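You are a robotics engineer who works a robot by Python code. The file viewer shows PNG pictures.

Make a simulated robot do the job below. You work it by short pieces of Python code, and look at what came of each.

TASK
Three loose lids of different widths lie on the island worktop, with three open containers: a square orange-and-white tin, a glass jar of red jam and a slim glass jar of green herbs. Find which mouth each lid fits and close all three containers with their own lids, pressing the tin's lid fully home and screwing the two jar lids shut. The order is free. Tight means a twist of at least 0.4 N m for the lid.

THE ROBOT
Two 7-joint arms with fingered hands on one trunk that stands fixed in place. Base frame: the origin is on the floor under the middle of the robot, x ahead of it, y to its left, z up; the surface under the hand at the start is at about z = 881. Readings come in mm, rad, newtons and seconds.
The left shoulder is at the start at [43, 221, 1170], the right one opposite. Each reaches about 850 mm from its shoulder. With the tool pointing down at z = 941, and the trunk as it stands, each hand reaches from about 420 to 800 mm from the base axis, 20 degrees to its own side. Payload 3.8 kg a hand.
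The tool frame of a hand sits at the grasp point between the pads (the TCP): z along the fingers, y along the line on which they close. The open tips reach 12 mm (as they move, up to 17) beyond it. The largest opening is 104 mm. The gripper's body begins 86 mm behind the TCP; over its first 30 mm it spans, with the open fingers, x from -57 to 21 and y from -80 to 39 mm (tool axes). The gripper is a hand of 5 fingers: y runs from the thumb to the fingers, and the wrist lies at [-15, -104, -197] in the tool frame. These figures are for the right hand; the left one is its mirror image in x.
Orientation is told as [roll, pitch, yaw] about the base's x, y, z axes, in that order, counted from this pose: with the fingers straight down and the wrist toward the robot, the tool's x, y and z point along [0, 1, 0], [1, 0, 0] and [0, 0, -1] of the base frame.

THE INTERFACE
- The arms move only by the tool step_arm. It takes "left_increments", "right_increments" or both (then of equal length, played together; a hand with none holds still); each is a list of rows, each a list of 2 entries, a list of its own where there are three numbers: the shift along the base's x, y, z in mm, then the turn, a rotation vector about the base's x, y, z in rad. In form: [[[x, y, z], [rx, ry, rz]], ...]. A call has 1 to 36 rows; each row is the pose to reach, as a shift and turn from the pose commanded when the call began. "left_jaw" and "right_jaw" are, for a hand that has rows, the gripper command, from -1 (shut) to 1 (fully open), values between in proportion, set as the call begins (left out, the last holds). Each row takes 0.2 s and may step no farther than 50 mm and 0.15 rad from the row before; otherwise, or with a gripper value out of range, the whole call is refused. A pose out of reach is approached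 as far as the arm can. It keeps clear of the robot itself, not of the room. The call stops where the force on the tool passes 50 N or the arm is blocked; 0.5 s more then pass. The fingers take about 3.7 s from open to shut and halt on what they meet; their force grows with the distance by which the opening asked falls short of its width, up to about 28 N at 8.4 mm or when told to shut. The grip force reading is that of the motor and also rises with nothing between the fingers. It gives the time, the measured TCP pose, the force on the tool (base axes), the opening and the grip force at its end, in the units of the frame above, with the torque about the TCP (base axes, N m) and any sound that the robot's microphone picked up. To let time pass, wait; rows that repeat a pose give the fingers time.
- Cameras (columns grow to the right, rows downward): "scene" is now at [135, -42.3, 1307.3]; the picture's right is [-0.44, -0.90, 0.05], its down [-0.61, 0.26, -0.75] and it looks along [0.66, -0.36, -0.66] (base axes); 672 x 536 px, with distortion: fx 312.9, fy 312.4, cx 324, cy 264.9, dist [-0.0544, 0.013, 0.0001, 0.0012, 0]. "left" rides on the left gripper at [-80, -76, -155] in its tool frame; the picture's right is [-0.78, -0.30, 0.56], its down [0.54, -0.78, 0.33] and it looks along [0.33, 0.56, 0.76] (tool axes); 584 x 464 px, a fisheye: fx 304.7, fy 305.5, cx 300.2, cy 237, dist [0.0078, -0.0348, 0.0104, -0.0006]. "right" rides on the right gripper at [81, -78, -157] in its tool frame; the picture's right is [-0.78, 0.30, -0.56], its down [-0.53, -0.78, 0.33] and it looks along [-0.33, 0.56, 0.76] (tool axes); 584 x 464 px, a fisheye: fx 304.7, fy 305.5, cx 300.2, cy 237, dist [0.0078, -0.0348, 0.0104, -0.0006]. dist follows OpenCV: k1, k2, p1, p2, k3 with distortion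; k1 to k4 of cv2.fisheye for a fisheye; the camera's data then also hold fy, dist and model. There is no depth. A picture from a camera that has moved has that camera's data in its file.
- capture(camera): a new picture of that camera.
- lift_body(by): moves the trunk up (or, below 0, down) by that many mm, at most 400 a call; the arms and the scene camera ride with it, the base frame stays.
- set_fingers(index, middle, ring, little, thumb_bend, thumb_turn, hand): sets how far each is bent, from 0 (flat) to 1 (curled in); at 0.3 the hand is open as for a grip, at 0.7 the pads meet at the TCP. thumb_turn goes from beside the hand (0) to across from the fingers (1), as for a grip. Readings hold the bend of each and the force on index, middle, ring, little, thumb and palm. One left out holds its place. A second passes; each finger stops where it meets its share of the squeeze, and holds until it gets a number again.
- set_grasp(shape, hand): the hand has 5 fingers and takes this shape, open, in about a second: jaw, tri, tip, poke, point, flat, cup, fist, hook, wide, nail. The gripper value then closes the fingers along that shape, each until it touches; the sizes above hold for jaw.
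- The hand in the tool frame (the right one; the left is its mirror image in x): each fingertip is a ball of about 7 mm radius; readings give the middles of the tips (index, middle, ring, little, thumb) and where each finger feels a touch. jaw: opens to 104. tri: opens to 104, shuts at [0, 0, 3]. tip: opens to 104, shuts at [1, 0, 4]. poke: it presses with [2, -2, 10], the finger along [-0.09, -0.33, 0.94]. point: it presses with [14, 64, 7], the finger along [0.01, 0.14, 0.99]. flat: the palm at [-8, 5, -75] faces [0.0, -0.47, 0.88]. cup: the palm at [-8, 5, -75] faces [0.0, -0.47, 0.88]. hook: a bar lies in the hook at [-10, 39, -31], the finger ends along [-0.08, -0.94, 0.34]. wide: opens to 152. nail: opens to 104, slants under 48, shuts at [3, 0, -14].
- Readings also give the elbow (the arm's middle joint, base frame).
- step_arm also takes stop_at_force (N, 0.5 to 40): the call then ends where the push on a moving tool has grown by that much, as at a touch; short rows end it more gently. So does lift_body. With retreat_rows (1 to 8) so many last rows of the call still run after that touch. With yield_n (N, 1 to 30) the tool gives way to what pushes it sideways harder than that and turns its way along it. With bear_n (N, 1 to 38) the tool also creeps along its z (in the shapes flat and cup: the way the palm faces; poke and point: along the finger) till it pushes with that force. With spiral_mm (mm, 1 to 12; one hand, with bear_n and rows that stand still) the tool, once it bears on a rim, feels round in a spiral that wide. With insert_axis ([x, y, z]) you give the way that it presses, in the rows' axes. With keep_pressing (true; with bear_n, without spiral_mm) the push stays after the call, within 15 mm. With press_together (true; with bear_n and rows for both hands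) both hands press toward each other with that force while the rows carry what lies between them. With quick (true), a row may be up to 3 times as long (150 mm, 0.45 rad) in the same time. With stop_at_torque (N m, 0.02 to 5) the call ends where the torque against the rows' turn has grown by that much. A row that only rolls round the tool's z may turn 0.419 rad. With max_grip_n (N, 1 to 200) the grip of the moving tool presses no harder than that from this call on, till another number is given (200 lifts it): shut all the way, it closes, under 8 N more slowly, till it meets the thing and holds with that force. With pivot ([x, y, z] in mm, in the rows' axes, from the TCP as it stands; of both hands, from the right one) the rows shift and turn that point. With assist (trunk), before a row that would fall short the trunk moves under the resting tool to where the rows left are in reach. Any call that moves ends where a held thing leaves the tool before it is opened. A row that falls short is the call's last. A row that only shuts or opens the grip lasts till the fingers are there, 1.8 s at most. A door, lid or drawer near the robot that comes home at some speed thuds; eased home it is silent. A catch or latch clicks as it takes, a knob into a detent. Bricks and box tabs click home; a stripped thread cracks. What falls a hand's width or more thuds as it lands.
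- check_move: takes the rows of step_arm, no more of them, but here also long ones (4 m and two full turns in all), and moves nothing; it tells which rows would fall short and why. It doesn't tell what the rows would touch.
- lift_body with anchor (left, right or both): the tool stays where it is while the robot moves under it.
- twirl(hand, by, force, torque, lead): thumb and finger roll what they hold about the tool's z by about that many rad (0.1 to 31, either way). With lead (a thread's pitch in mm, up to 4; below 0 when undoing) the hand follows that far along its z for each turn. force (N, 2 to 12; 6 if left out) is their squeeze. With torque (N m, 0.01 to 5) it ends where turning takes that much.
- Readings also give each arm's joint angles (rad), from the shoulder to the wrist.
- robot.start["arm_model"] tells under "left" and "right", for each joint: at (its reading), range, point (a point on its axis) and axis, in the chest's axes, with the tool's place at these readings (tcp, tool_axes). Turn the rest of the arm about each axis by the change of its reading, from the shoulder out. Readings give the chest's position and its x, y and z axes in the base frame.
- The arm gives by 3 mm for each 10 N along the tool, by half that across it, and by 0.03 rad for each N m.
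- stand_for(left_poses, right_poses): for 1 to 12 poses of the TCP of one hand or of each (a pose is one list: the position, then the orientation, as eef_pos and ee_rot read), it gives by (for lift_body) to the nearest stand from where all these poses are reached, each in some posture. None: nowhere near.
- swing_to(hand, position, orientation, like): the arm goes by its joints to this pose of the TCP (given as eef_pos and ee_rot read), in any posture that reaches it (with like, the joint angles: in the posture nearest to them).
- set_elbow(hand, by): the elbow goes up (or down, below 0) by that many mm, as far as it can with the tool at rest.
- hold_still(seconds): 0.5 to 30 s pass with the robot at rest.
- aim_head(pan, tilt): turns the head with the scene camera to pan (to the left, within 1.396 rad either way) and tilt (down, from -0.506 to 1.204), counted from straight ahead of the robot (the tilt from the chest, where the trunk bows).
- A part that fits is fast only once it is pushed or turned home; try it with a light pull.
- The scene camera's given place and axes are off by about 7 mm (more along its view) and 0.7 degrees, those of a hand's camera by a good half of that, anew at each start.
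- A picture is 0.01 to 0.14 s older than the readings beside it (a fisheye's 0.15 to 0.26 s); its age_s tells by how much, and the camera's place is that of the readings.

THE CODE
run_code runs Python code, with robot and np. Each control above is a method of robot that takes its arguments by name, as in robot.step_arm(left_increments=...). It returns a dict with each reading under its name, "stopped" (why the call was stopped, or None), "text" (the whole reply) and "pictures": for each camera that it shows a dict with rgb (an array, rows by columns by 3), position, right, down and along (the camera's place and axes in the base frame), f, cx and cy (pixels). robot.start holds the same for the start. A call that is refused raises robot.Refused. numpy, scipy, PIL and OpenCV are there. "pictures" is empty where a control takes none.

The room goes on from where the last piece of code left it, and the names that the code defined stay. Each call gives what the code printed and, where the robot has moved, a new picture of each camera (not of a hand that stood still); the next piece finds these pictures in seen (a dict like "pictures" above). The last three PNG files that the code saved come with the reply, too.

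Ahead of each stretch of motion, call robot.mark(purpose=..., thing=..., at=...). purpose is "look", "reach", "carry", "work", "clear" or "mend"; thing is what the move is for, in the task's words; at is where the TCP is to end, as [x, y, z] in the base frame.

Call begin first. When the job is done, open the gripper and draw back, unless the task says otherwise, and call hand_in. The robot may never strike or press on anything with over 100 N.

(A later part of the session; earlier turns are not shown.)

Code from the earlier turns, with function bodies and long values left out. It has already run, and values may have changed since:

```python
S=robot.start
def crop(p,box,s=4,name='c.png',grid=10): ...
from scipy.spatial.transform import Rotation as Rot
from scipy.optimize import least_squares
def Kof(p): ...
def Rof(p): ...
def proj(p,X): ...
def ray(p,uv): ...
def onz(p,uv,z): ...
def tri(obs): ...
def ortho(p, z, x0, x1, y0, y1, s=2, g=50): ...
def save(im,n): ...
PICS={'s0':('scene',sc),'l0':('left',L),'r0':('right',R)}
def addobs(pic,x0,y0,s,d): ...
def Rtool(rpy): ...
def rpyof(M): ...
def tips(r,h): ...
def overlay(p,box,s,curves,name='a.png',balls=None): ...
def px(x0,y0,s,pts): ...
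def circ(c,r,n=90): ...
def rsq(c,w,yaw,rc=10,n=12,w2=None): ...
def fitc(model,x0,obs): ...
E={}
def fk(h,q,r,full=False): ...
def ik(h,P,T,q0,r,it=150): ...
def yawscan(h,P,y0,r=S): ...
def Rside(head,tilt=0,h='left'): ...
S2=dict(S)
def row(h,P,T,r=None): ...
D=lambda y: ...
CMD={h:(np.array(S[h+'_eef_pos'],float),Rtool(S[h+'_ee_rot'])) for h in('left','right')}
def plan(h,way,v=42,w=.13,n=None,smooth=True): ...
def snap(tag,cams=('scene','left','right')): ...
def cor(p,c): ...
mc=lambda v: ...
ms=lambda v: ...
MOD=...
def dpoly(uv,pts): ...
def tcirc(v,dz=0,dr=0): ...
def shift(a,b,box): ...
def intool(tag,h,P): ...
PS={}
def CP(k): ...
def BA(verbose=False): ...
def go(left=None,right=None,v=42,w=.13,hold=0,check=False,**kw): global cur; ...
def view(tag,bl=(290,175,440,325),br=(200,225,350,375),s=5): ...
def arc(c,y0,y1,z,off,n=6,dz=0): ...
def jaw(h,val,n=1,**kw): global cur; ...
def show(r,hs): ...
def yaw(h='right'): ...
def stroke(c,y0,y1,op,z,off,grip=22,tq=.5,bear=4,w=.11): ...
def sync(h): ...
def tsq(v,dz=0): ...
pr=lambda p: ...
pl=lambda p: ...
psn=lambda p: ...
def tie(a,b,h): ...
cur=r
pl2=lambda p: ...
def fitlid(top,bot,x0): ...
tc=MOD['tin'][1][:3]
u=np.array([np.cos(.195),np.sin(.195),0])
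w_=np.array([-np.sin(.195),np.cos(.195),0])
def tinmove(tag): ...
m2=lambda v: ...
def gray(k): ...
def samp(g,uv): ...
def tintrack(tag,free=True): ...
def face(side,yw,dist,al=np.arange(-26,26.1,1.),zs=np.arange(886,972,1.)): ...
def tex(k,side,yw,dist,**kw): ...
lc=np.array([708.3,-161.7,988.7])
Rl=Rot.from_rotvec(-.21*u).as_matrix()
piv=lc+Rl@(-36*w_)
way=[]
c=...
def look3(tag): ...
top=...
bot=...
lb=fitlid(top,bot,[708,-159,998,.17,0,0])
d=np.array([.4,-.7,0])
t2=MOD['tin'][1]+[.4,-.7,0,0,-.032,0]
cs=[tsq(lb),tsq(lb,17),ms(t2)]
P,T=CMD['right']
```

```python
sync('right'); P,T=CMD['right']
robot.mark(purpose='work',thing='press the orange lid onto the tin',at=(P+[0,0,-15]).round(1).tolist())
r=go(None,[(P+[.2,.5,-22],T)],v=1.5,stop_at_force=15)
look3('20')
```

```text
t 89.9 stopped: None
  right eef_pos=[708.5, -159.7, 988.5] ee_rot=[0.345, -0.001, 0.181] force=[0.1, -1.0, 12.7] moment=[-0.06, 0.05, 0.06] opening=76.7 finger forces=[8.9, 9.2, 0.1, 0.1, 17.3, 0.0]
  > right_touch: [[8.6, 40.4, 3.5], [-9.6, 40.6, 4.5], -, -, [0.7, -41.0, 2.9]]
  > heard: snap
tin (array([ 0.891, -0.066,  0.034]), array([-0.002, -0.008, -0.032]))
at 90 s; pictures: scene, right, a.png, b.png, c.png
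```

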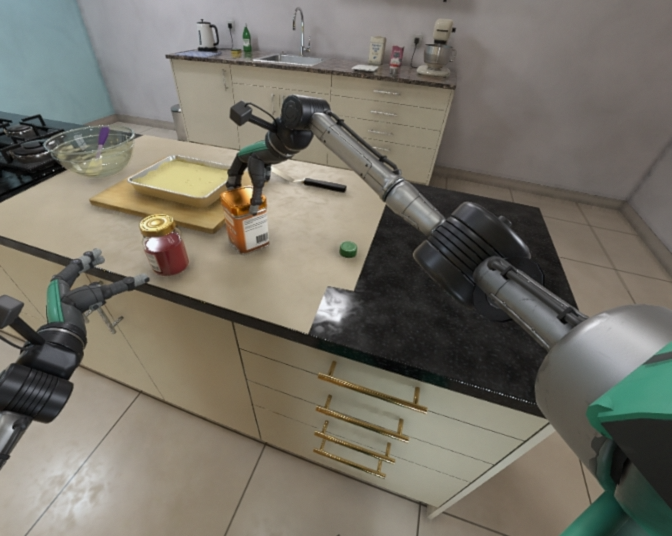

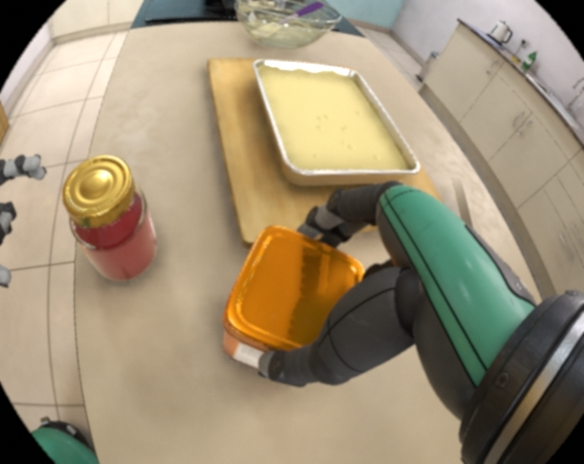

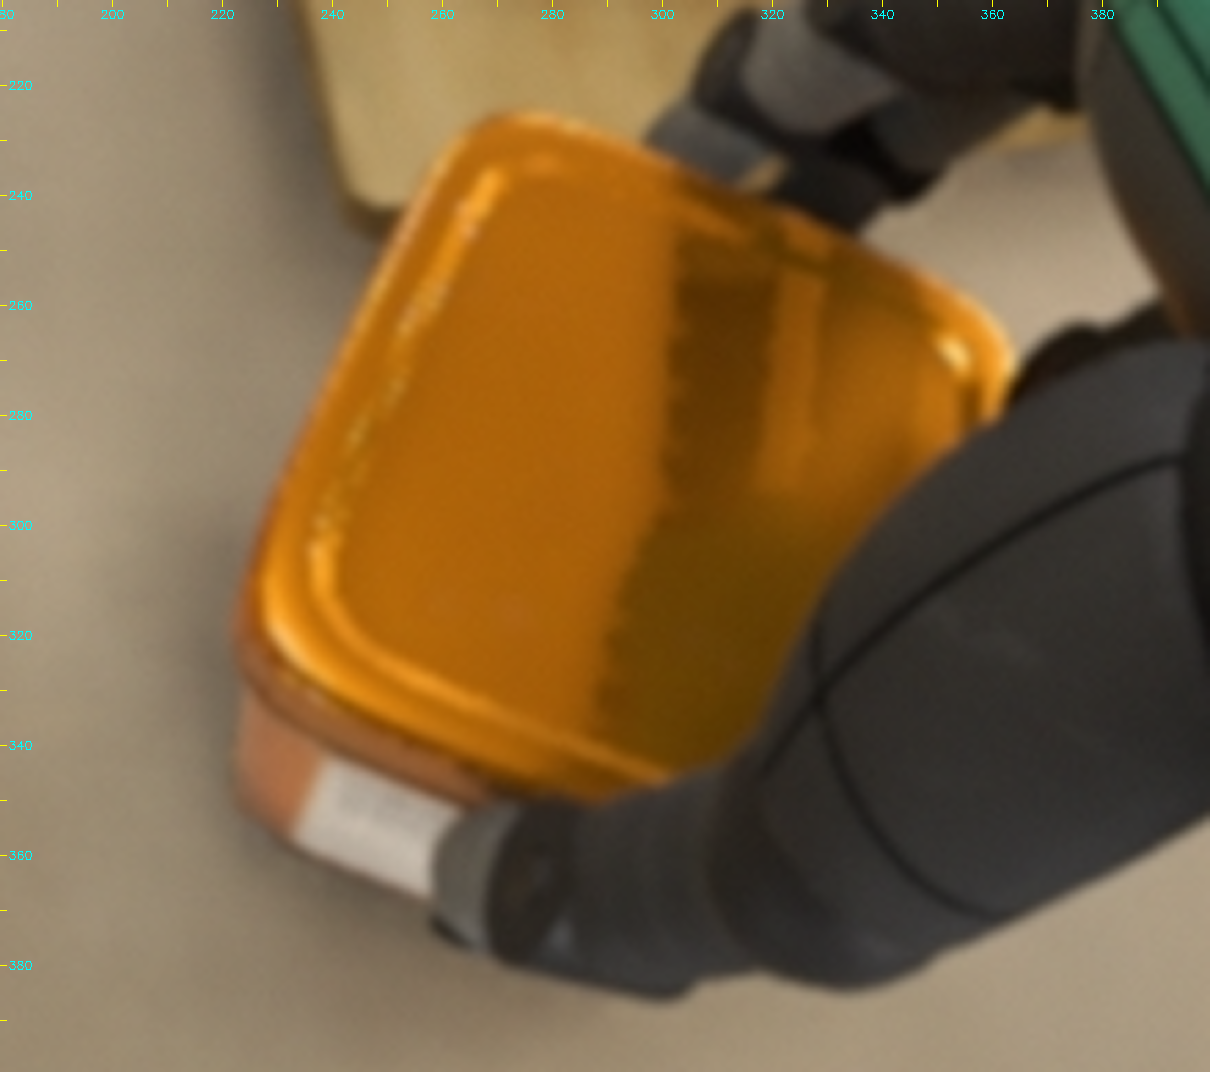

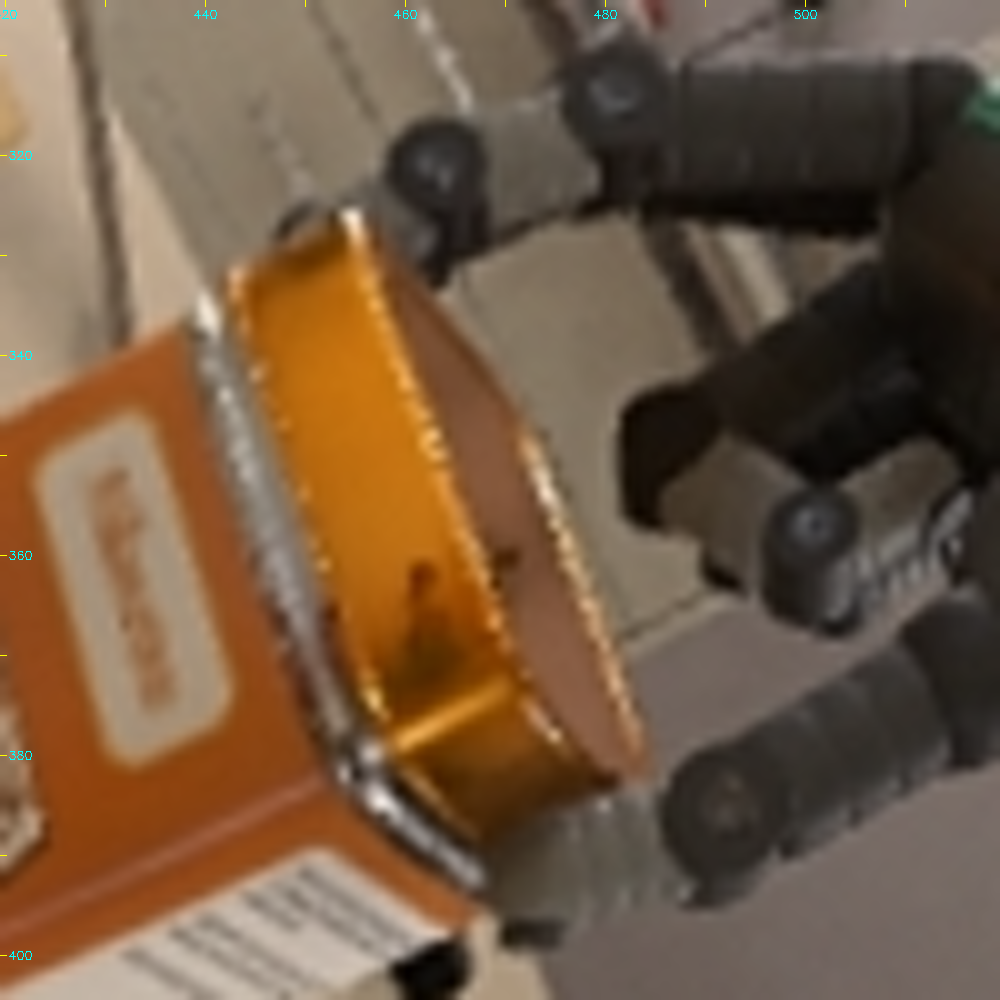

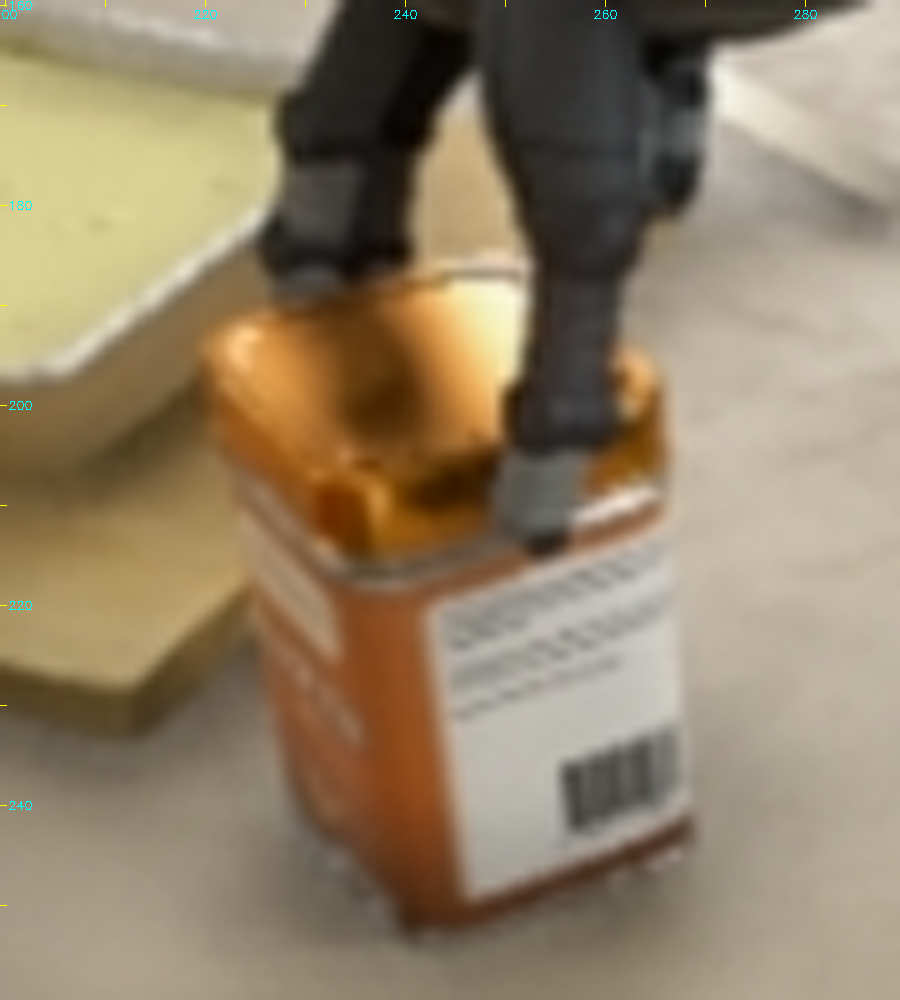

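```python
P,T=CMD['right']
robot.mark(purpose='work',thing='press the orange lid fully home',at=[708.5,-159.7,987])
r=go(None,[(P+[0,0,-7],T)],v=1.2,hold=2,stop_at_force=14,right_jaw=-1,max_grip_n=28)
snap('21')
for c in 'ls': PS[c+'21']=PS[c+'13']
a_,b_=PICS['l20'][1]['rgb'],PICS['l21'][1]['rgb']
print('lid',shift(a_,b_,(452,340,480,372)),'tin',shift(a_,b_,(405,345,440,400)))
save(np.hstack([crop(PICS['l20'][1],(420,305,520,405),7,None),crop(PICS['l21'][1],(420,305,520,405),7,None)]),'b.png')
```

```text
t 92.1 stopped: None
  right eef_pos=[707.0, -159.9, 987.6] ee_rot=[0.35, -0.002, 0.18] force=[1.3, -1.4, 19.5] moment=[0.02, 0.07, 0.03] opening=75.8 finger forces=[13.2, 13.8, 0.1, 0.1, 26.4, 0.0]
  > left_mean force: [-0.41, 0.12, -0.17]
  > right_mean force: [1.0, -1.87, 20.2]
  > right_touch: [[8.9, 40.6, 4.3], [-7.3, 40.7, 3.7], -, -, [0.9, -40.2, 2.8]]
lid (array([-0.453,  0.472], dtype=float32), 0.841) tin (array([-0.621, -0.225], dtype=float32), 0.973)
at 92 s; pictures: scene, b.png
```

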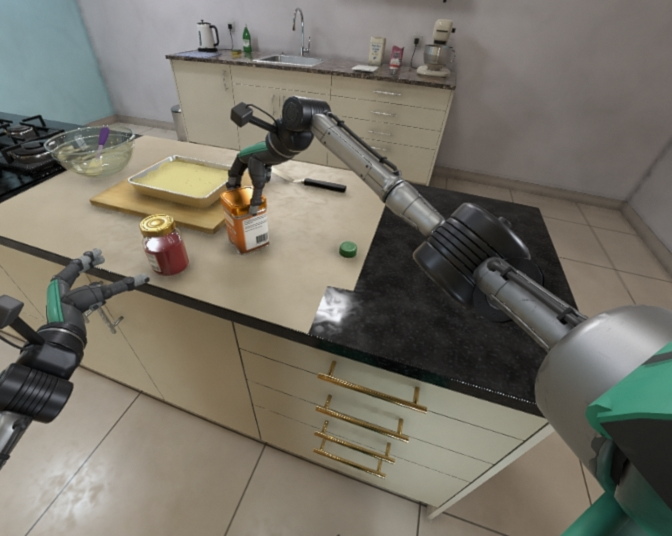

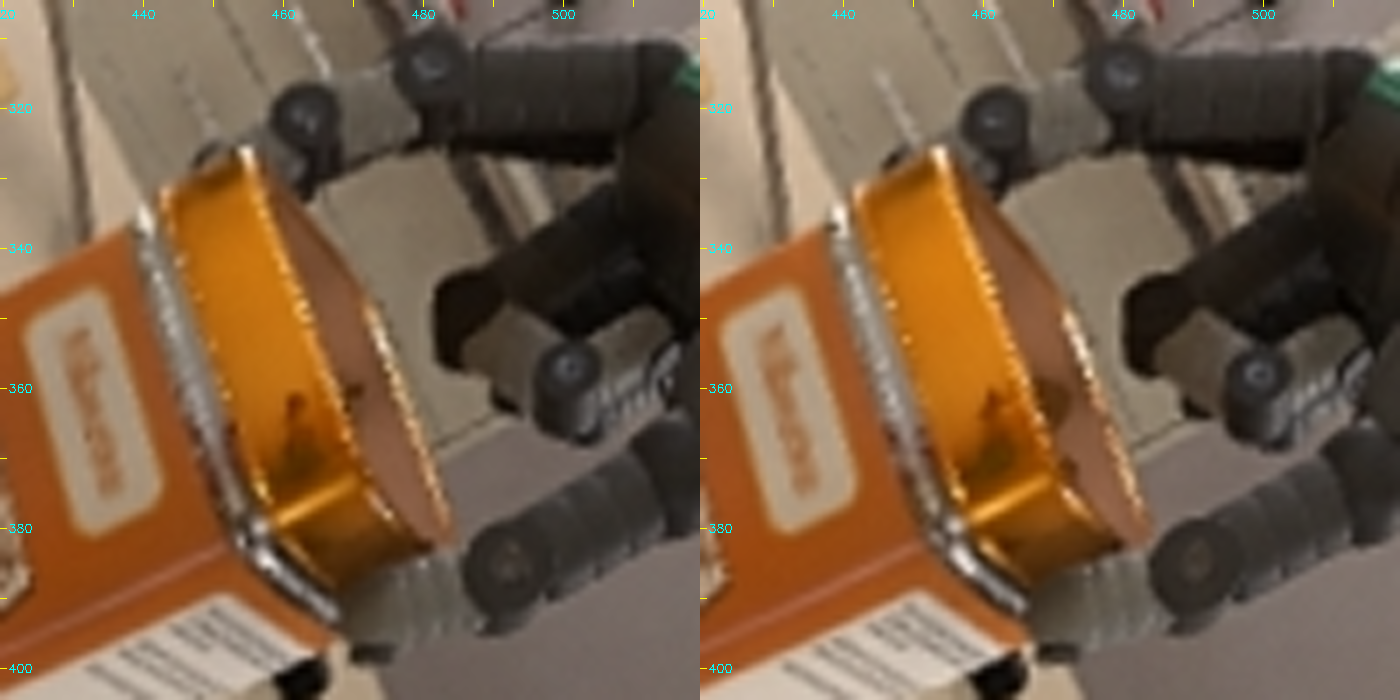

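```python
P,T=CMD['right']
robot.mark(purpose='work',thing='light pull on the orange lid',at=[708.5,-160,993])
r=go(None,[(np.r_[P[:2],993.5],T)],v=4,hold=2)
snap('22')
for c in 'ls': PS[c+'22']=PS[c+'13']
a_,b_=PICS['l20'][1]['rgb'],PICS['l22'][1]['rgb']
print('lid',shift(a_,b_,(452,340,480,372)),'tin',shift(a_,b_,(405,345,440,400)))
save(np.hstack([crop(PICS['l20'][1],(365,305,505,435),5,None),crop(PICS['l22'][1],(365,305,505,435),5,None)]),'b.png')
```

```text
t 94.0 stopped: None
  right eef_pos=[707.9, -159.2, 992.2] ee_rot=[0.342, 0.009, 0.181] force=[-0.7, 1.3, -1.1] moment=[0.03, 0.02, 0.02] opening=75.9 finger forces=[12.9, 13.2, 0.0, 0.1, 25.8, 0.0]
  > left_mean force: [-0.43, -0.61, 0.01]
  > right_mean force: [0.35, 0.43, -2.46]
  > right_touch: [[8.2, 41.4, 4.7], [-9.2, 40.8, 3.6], -, -, [1.1, -39.5, 3.5]]
lid (array([ 2.591, -1.062], dtype=float32), 0.708) tin (array([ 2.747, -0.911], dtype=float32), 0.979)
at 94 s; pictures: scene, right, b.png
```

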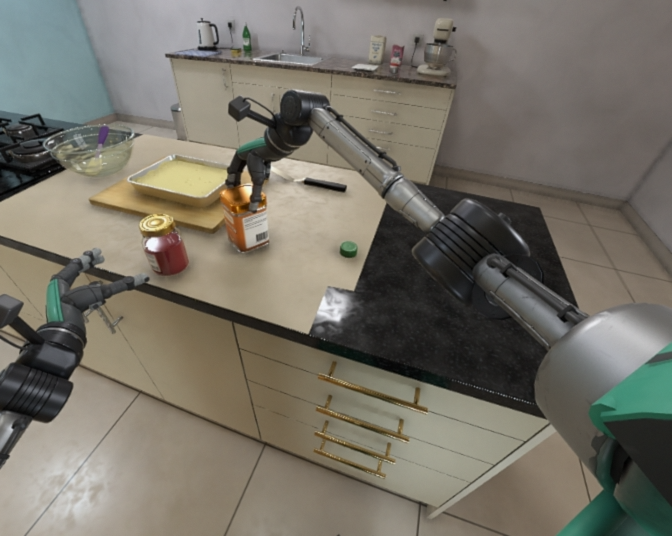

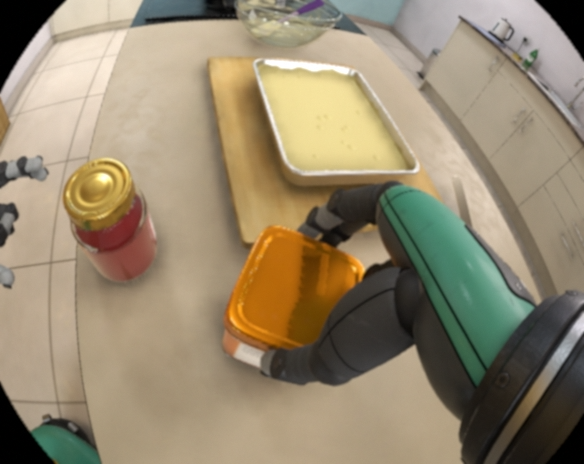

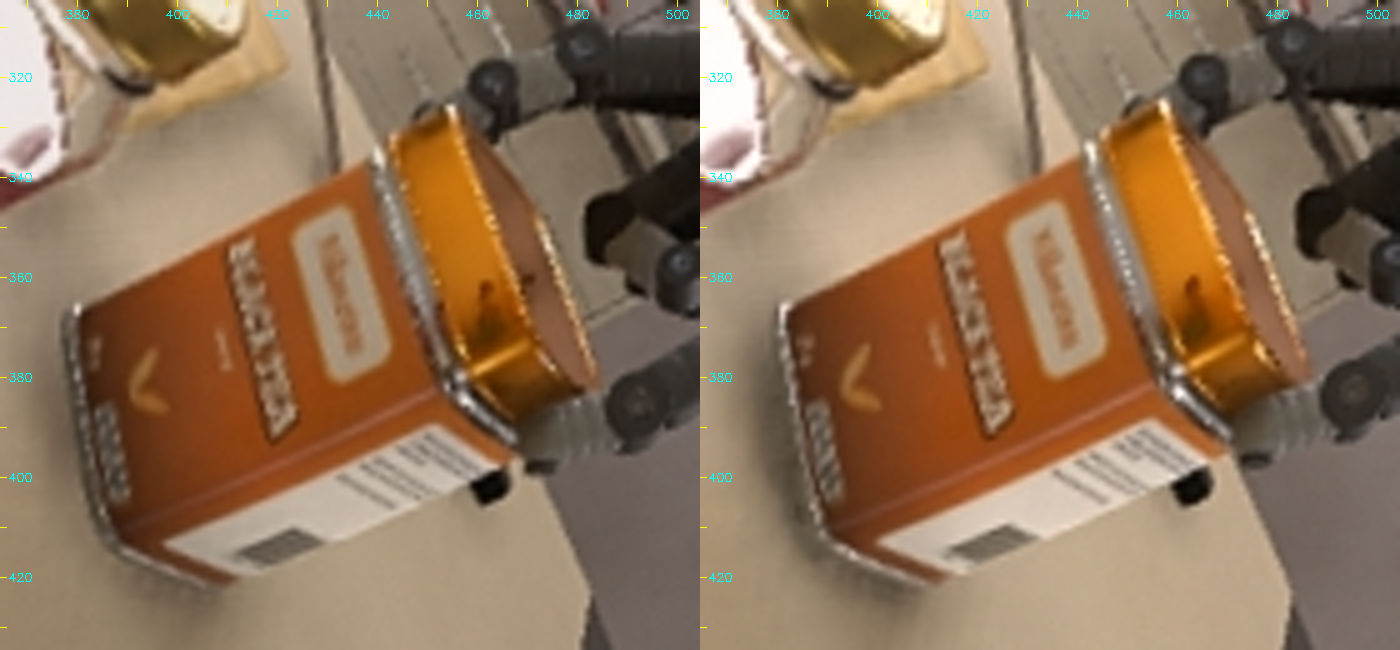

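```python
P,T=CMD['right']
robot.mark(purpose='clear',thing='tin',at=[708,-159.5,989])
r=go(None,[(np.r_[P[:2],988.5],T)],v=2)
r=jaw('right',.85)
for Pq in([440,-290,980],[480,-330,980],[520,-190,980],[420,-330,980],[400,-280,980]):
    yawscan('right',Pq,-.2,S2)
    for hd in(-1.2,-1.5): print('   L',hd,ik('left',np.r_[Pq[:2],930],Rside(hd,.25),cur['left_joint angles'],S,300))
```

```text
t 95.2 stopped: None
  right eef_pos=[708.2, -158.1, 989.0] ee_rot=[0.344, 0.008, 0.179] force=[-0.6, 0.1, 0.8] moment=[0.0, -0.06, 0.0] opening=75.5 finger forces=[12.6, 12.9, 0.0, 0.0, 26.4, 0.0]
  > right_touch: [[8.8, 40.6, 4.2], [-9.5, 41.0, 3.6], -, -, [0.6, -41.3, 2.0]]
t 96.9 stopped: None
  right eef_pos=[707.4, -159.1, 988.5] ee_rot=[0.342, 0.009, 0.179] force=[-0.5, 0.8, -0.4] moment=[0.02, -0.02, 0.02] opening=95.1 finger forces=[0.1, 0.0, 0.1, 0.1, 0.1, 0.0]
  > left_mean force: [0.15, 0.05, 0.06]
  > right_mean force: [-0.28, -0.02, 0.48]
right [440, -290, 980] q0 [ 0.75  1.44 -0.58  2.34  0.97 -1.36  1.07]
    (-2.3, array([ 2.38,  0.61, -2.49,  1.7 ,  2.04, -1.74,  3.  ]), array([ 254., -359., 1320.]))
    (3.3, array([ 1.97,  0.83, -1.95,  1.48,  2.06, -2.01, -2.66]), array([ 255., -417., 1220.]))
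   L -1.2 (array([ 0.34 , -0.2  , -1.052,  1.578, -0.775, -0.731,  2.269]), np.float64(0.025913132963132305), np.float64(5.388377229967999e-05), array([120.001, 138.597, 899.162]))
   L -1.5 (array([ 0.61 ,  0.006, -1.145,  1.601, -0.266, -0.553,  2.141]), np.float64(0.011938107197270686), np.float64(1.4702789512497225e-05), array([192.588, 196.365, 918.573]))
right [480, -330, 980] q0 [ 0.78  1.4  -0.59  2.15  1.   -1.3   0.91]
    (-2.6, array([ 2.29,  0.55, -2.56,  1.36,  2.17, -1.79,  3.  ]), array([ 276., -354., 1288.]))
    (3.3, array([ 2.01,  0.73, -2.1 ,  1.22,  2.06, -2.01, -2.89]), array([ 271., -396., 1231.]))
   L -1.2 (array([ 0.472, -0.349, -1.007,  1.299, -0.806, -0.661,  2.349]), np.float64(0.012576336771230347), np.float64(4.348656305412831e-05), array([150.73 ,  98.39 , 926.274]))
   L -1.5 (array([ 0.722, -0.151, -1.131,  1.322, -0.255, -0.463,  2.169]), np.float64(0.001978516972061978), np.float64(2.7897880068351494e-06), array([215.788, 151.325, 943.185]))
right [520, -190, 980] q0 [ 1.05  0.85 -0.83  2.05  0.7  -1.66  1.05]
    (-2.5, array([ 2.17,  0.14, -2.54,  1.09,  2.39, -1.8 ,  3.  ]), array([ 317., -240., 1274.]))
    (3.3, array([ 1.91,  0.34, -2.03,  0.93,  2.21, -2.01, -2.76]), array([ 323., -293., 1221.]))
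   L -1.2 (array([ 0.502,  0.081, -0.949,  1.685, -0.438, -0.654,  2.211]), np.float64(0.005692148356001271), np.float64(8.964354639636057e-06), array([169.33 , 221.287, 904.939]))
   L -1.5 (array([ 0.806,  0.295, -1.151,  1.622,  0.012, -0.39 ,  2.162]), np.float64(0.0012824564679133686), np.float64(3.6522236242296007e-06), array([235.28 , 280.876, 956.014]))
right [420, -330, 980] q0 [ 0.67  1.74 -0.58  2.37  1.1  -1.09  1.07]
    (-2.3, array([ 2.37,  0.81, -2.43,  1.79,  1.88, -1.83,  3.  ]), array([ 228., -401., 1310.]))
    (3.3, array([ 2.04,  0.95, -2.03,  1.56,  2.03, -2.01, -2.72]), array([ 228., -442., 1224.]))
   L -1.2 (array([ 0.317, -0.317, -1.087,  1.459, -0.897, -0.737,  2.332]), np.float64(0.0071182150250275284), np.float64(2.2112125690539917e-05), array([110.31 , 105.839, 908.789]))
   L -1.5 (array([ 0.568, -0.123, -1.157,  1.512, -0.366, -0.567,  2.152]), np.float64(0.00040716593594283156), np.float64(7.672301985981245e-07), array([179.061, 158.903, 917.472]))
right [400, -280, 980] q0 [ 0.69  1.6  -0.55  2.49  1.01 -1.29  1.19]
    (-2.1, array([ 2.43,  0.72, -2.44,  1.95,  1.91, -1.75,  3.  ]), array([ 231., -376., 1335.]))
    (3.3, array([ 1.93,  0.94, -1.86,  1.68,  2.06, -2.01, -2.53]), array([ 234., -440., 1209.]))
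   L -1.2 (array([ 0.231, -0.154, -1.095,  1.703, -0.838, -0.768,  2.252]), np.float64(0.055117125713395484), np.float64(0.00010486096933663728), array([ 89.121, 150.812, 888.902]))
   L -1.5 (array([ 0.504,  0.048, -1.159,  1.742, -0.332, -0.611,  2.123]), np.float64(0.014669765209460646), np.float64(1.7753399381590476e-05), array([164.979, 208.724, 903.229]))
at 97 s; pictures: scene, right
```

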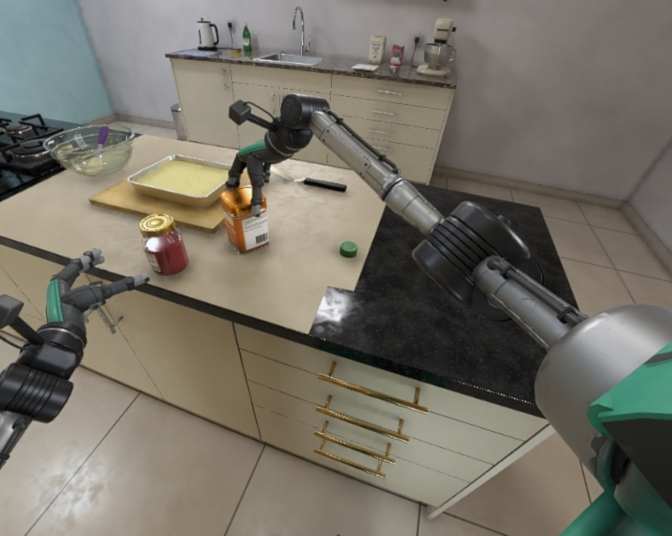

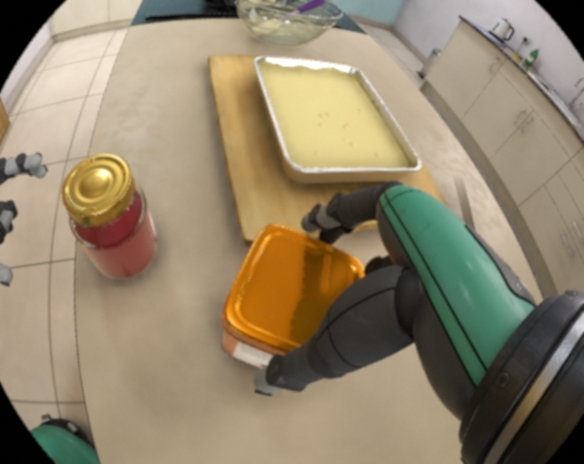

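```python
sync('right'); sync('left')
spot=np.array([515,-200.]); TL2=Rside(-1.3,.25); gl2=np.r_[spot,930]-2*TL2[:,2]
wl=[([525,5,962],Rside(-1.12,.18)),(gl2-85*TL2[:,2],TL2)]
P,T=CMD['right']
wr=[(P+[0,-8,58],Rtool([.25,0,.17])),([490,-570,1045],D(-.2)),([480,-588,1015],D(-.2))]
go(wl,wr,check=True,v=38)
robot.mark(purpose='reach',thing='herb jar',at=[480,-588,1015])
r=go(wl,wr,v=38,left_jaw=.6)
snap('23'); crop(PICS['r23'][1],(205,245,335,365),8,'a.png');crop(PICS['s23'][1],(430,185,520,275),10,'b.png');
```

```text
16 every row is in reach
t 101.3 stopped: None
  left eef_pos=[491.8, -118.4, 950.4] ee_rot=[-1.321, 0.001, 0.273] force=[-0.5, 0.2, -0.8] moment=[0.0, 0.04, 0.0] opening=81.3 finger forces=[0.1, 0.0, 0.1, 0.0, 0.0, 0.0]
  right eef_pos=[481.1, -588.0, 1014.8] ee_rot=[-0.001, 0.002, -0.197] force=[0.8, 0.0, -0.2] moment=[0.04, 0.01, 0.0] opening=95.1 finger forces=[0.1, 0.0, 0.0, 0.1, 0.0, 0.0]
at 101 s; pictures: scene, right, left, a.png, b.png
```

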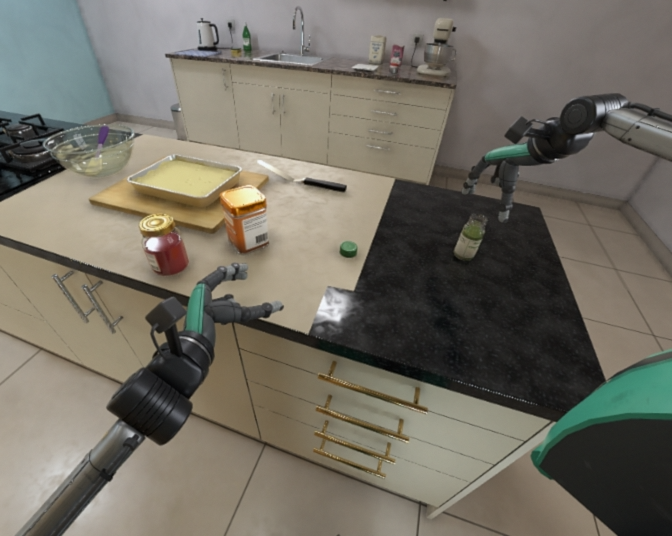

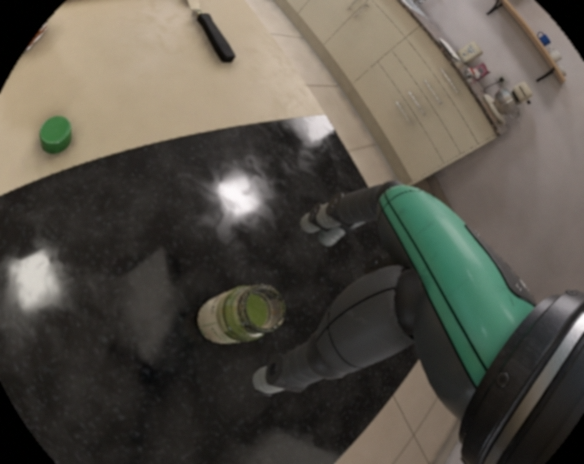

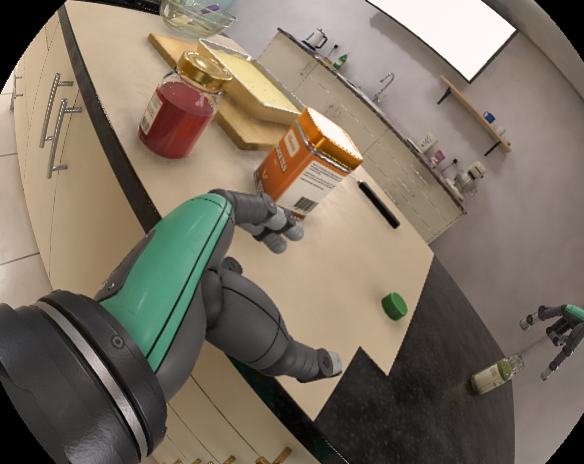

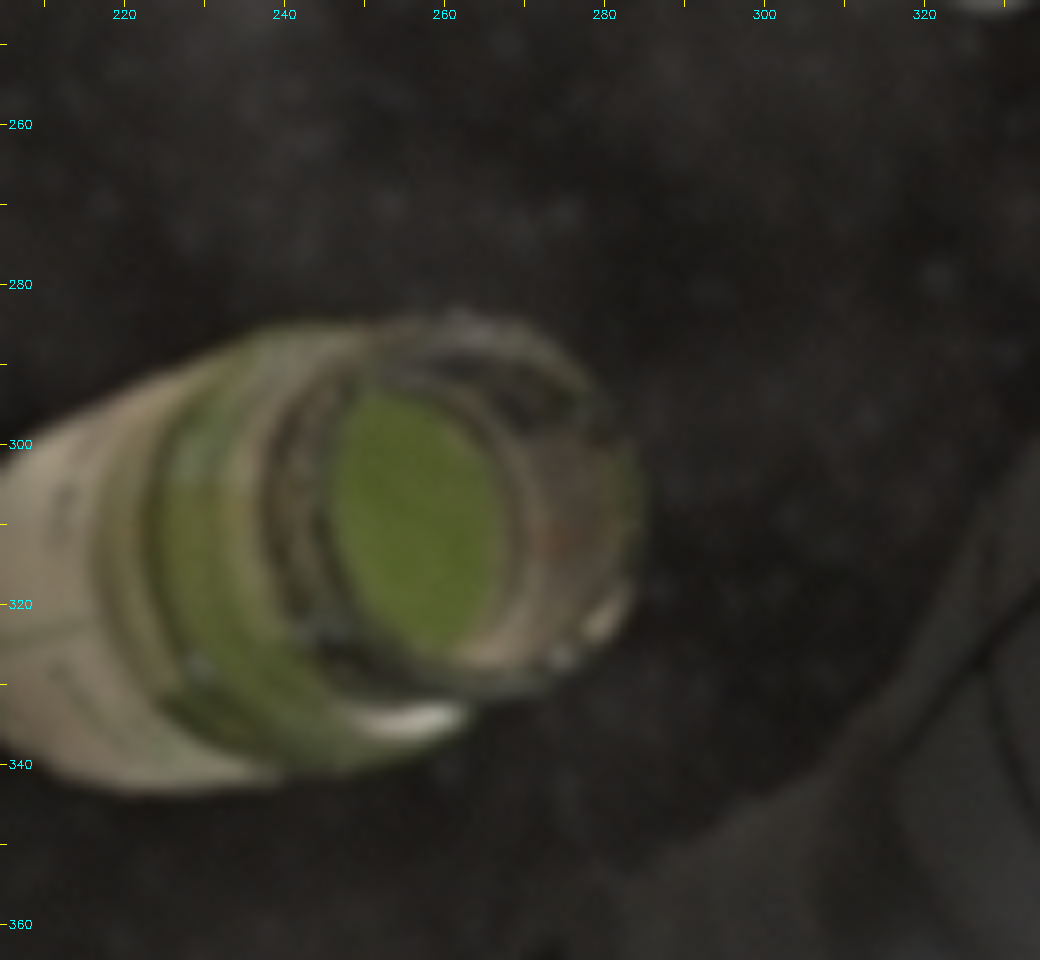

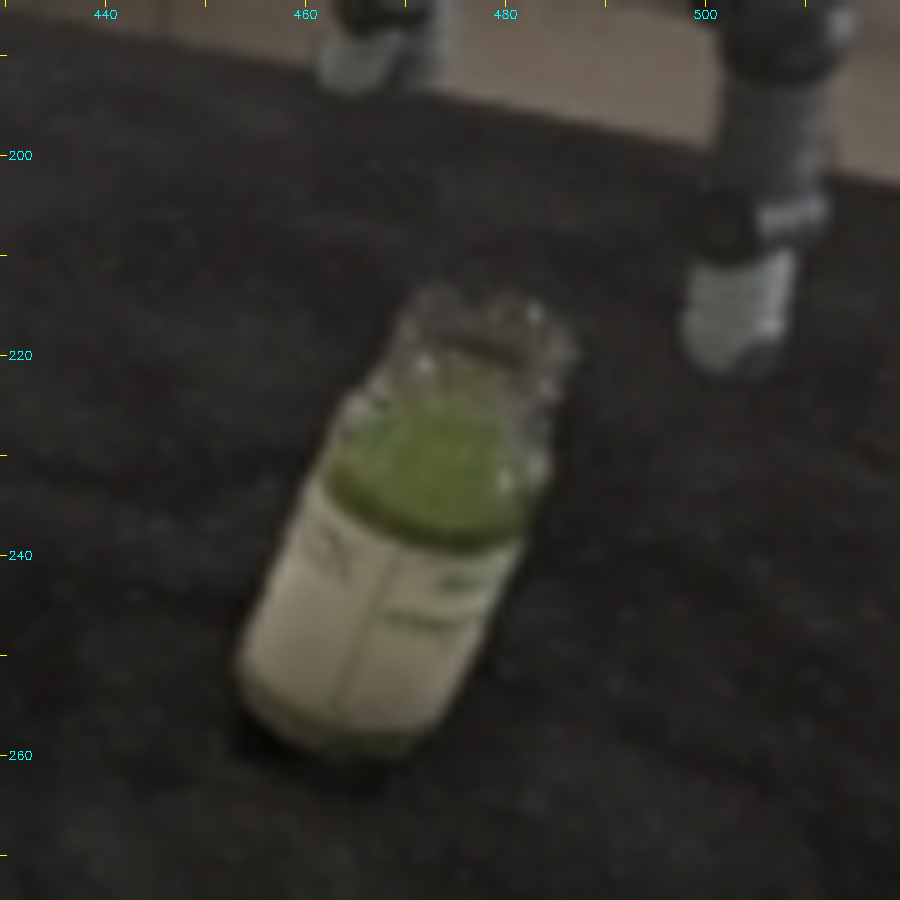

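```python
crop(PICS['l23'][1],(300,230,540,430),5,'a.png');crop(PICS['r23'][1],(20,0,350,180),4,'b.png')
E['herb']=[('r23',px(205,245,8,[(470,313),(540,332),(600,390),(640,470),(642,560),(605,640),(540,688),(470,695),(385,645),(325,555),(313,460),(345,375),(400,328)])),('s23',px(430,185,10,[(400,312),(435,283),(500,288),(555,312),(579,350)]))]
E['hlab']=[('r23',px(205,245,8,[(88,545),(100,470),(135,415),(100,620),(130,680)])),('s23',px(430,185,10,[(318,485),(350,520),(400,547),(460,555),(515,545)]))]
f=lambda v:np.concatenate([dpoly(proj(CP(k),circ(v[:3],v[3])),p) for k,p in E['herb']]+[dpoly(proj(CP(k),circ([v[0],v[1],v[4]],v[5])),p) for k,p in E['hlab']])
s=least_squares(f,[480,-588,975,16,935,23]);herb=s.x;print(herb,np.sqrt(np.mean(s.fun**2)))
cs=[circ(herb[:3],herb[3],50)]+[circ([*herb[:2],z],herb[5],50) for z in(herb[4],883,950)]
save(np.hstack([overlay(CP('r23'),(190,270,295,355),6,cs,None),overlay(CP('l23'),(455,330,540,415),6,cs,None),overlay(CP('s23'),(440,195,500,280),6,cs,None)]),'c.png')
```

```text
[ 476.391 -583.23   982.567   16.553  939.688   21.72 ] 0.3558771040938497
at 101 s; pictures: a.png, b.png, c.png
```

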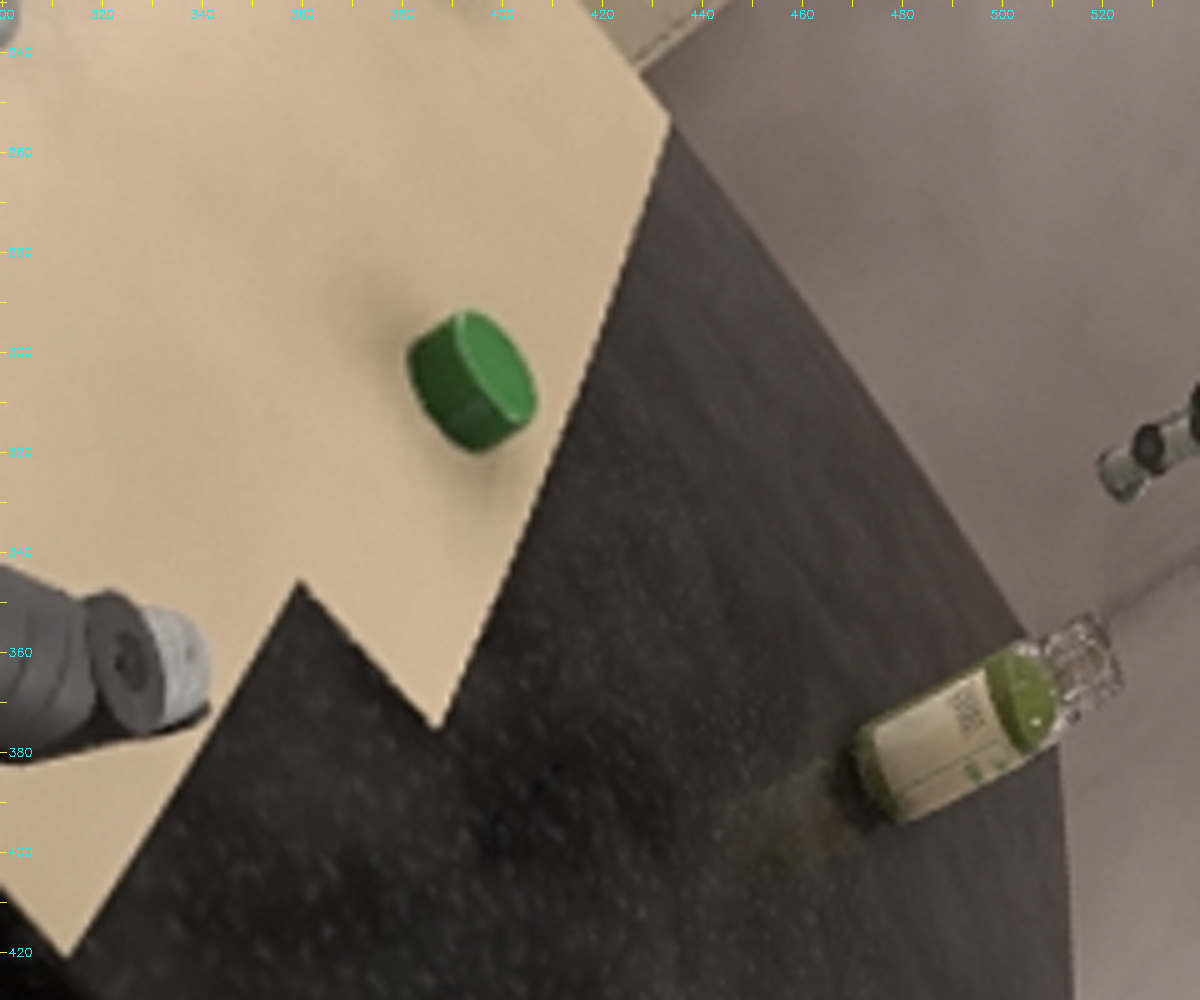

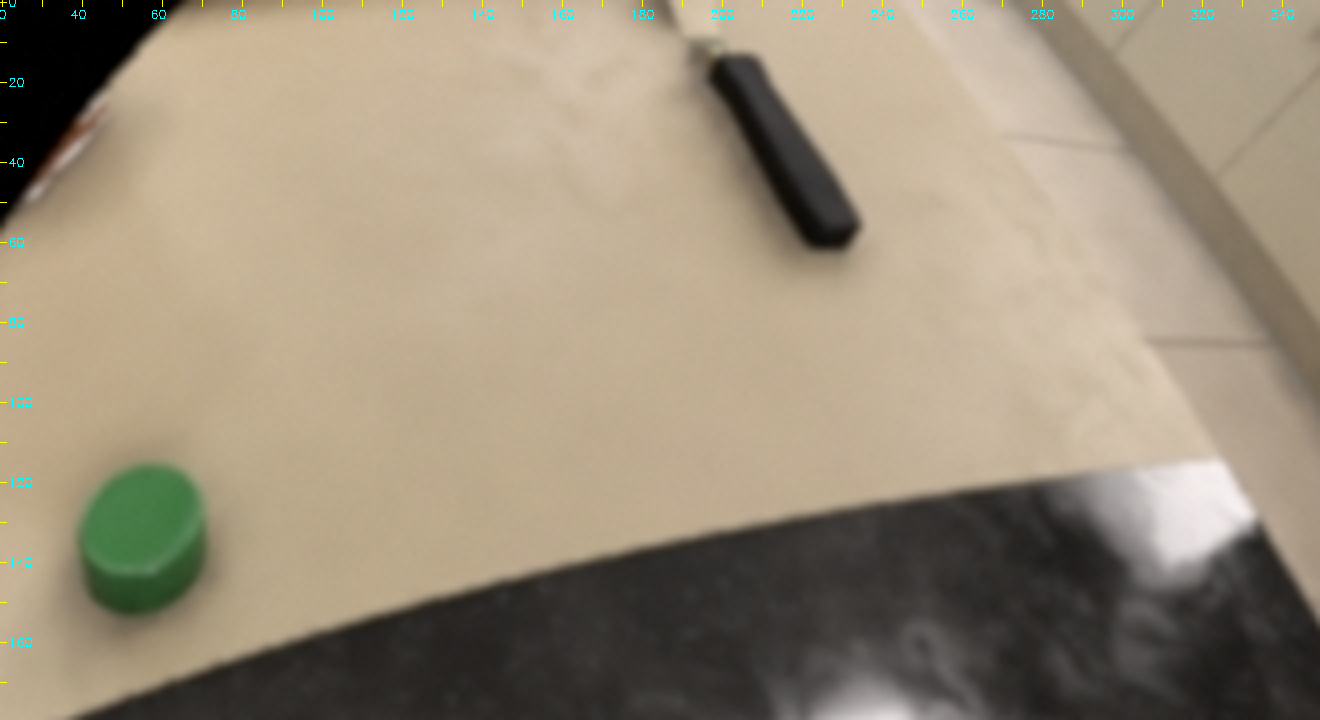

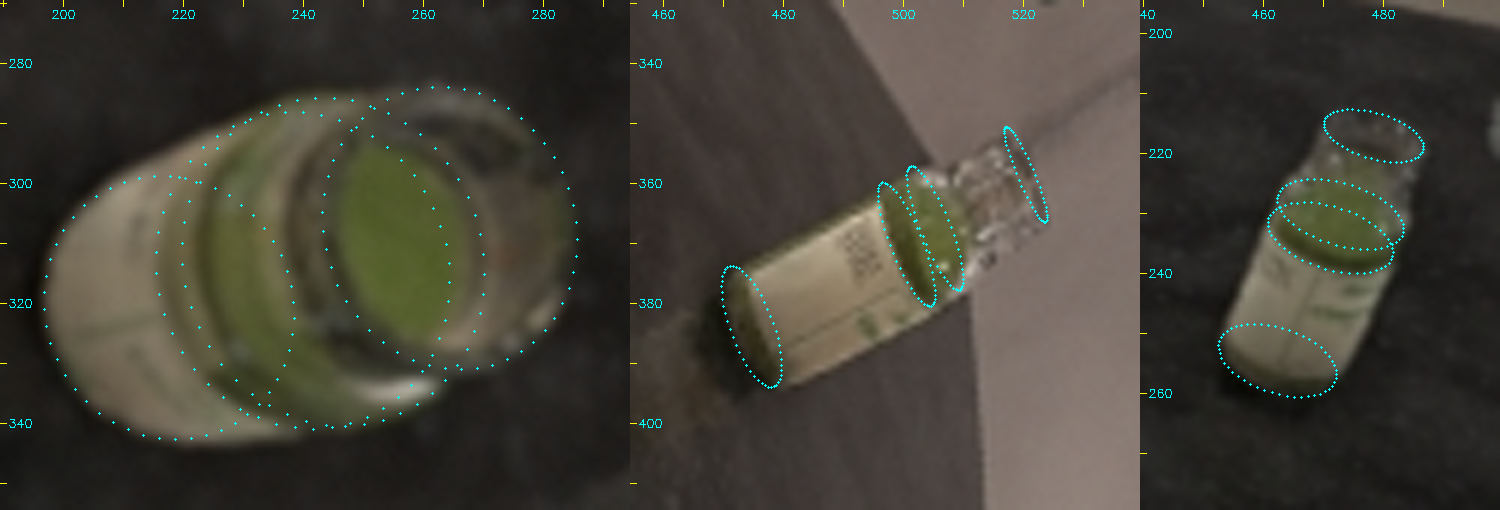

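```python
addobs('l23',300,230,5,dict(A=(300,579),B=(440,734),C=(68,962),D=(672,119),green=(497,368)))
addobs('r23',20,0,4,dict(D=(1223,457),green=(143,519),kh=(778,146)))
E['green']+=[('l23',px(300,230,5,[(470,309),(500,328),(525,362),(538,402),(522,428),(490,402),(465,362),(455,325)])),('r23',px(20,0,4,[(150,464),(188,474),(204,505),(188,548),(140,574),(95,567),(80,535),(102,490)]))]
X=BA()
sync('right')
hp=np.r_[herb[:2],978]-D(-.2)@[0,-.8,0]
robot.mark(purpose='reach',thing='herb jar',at=hp.round(1).tolist())
r=go(None,[(hp+[0,0,18],D(-.2)),(hp,D(-.2))],v=9,right_jaw=.05)
print(intool('23','right',herb[:3]))
if abs(np.array(r['right_force'])).max()<2.5 and max(r['right_finger forces'])<.5:
    r=jaw('right',-1,1,max_grip_n=14); print(r['right_fingertips'])
snap('24')
```

```text
scene [ 0.34  -3.656  0.712] [-0.074 -0.141  0.252] -0.0009 sd [1.342 1.552 3.278]
left [ -0.069  -2.835 -14.437] [-0.118  0.117 -0.228] -0.0008 sd [0.664 0.637 1.13 ]
right [ 1.433 -1.395  3.547] [-0.042 -0.036 -0.051] -0.0015 sd [0.658 0.557 1.017]
zt 881.34 cost 122.15404683828113 extra [array([-0.4, -1.5]), array([0.4]), array([-0.2,  0.2, -0.2,  0.4]), array([-1.3]), array([ 0.1, -0.1, -0.3,  0.8, -0.1,  0.3]), array([ 0.1,  0.2, -0. ,  0.1, -0.1, -0. ,  0.1,  0. ]), array([-0.2, -0.3,  0.2,  1.5]), array([0.6])]
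tin [ 707.262 -158.157  995.89    70.791    0.199   11.021] sd [0.7 0.6 0.6] {'s0': 0.2, 'l0': 0.36, 'r0': 0.75, 'l1': 0.69, 'r4': 1.16, 'l13': 0.36}
jam [692.885   7.418 984.474  27.413] sd [0.7 0.6 0.6] {'s0': 0.25, 'l0': 0.27, 'r0': 0.4, 'l1': 0.64}
olid [614.416 -92.731 898.438  76.071   0.798  12.84 ] sd [0.6 0.6 0.9] {'l0': 0.31, 's0': 0.37, 'r0': 0.4, 'r4': 0.89, 'l1': 1.84, 'r11': 0.56}
gold [ 361.35  -391.372  893.1     30.65 ] sd [1.  1.2 2.3] {'r1': 0.29, 's0': 0.2}
green [ 587.962 -347.706  898.377   18.458] sd [0.8 0.7 0.7] {'r1': 0.4, 's0': 0.17, 'l23': 0.43, 'r23': 0.31}
gold4 [ 689.918    8.758 1012.987   29.151   -0.021   -0.022] sd [0.6 0.5 0.6] {'l4': 0.35, 'r4': 0.67, 's4': 0.3}
jam4 [692.494   7.217 984.402  27.519] sd [0.7 0.6 0.6] {'l4': 1.19}
olidb [614.421 -92.741 882.271  76.723   0.798  13.284] sd [0.6 0.6 0.6] {'r11': 0.54, 'l11': 0.51}
ot13 [ 707.257 -157.451 1022.708   75.944    0.183   15.105   -0.013   -0.002] sd [0.5 0.7 0.7] {'r13': 0.58, 'l13': 0.34, 's13': 0.54}
ob13 [ 707.309 -157.652 1005.684   76.063    0.183   15.032   -0.013   -0.002] sd [0.5 0.7 0.8] {'r13': 0.51, 'l13': 0.22, 's13': 0.44}
bead [ 707.238 -158.185  973.823   74.487    0.199   13.307] sd [0.7 0.6 0.8] {'r13': 0.69, 'l13': 0.38, 's13': 0.59}
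t 103.6 stopped: None
  right eef_pos=[476.8, -583.2, 978.3] ee_rot=[-0.003, 0.002, -0.197] force=[-0.3, 0.7, 0.2] moment=[-0.01, -0.01, 0.01] opening=53.6 finger forces=[0.1, 0.1, 0.0, 0.0, 0.0, 0.0]
[ 3.788 -5.487 32.24 ]
t 105.9 stopped: None
  right eef_pos=[476.6, -583.3, 978.3] ee_rot=[-0.003, 0.002, -0.197] force=[0.1, -0.1, 0.8] moment=[0.01, 0.0, 0.03] opening=25.4 finger forces=[4.5, 4.1, 0.0, 0.0, 9.0, 0.0]
  > left_mean force: [0.1, 0.04, -0.02]
  > right_mean force: [0.04, 0.14, 0.07]
  > right_touch: [[6.3, 14.5, 4.1], [-7.2, 15.3, 3.8], -, -, [-0.2, -17.2, 4.2]]
[[9.1, 18.2, 4.1], [-8.9, 19.2, 3.7], [-25.3, -7.3, -60.5], [-36.5, -7.8, -67.2], [-0.1, -21.7, 3.4]]
at 106 s; pictures: scene, right
```

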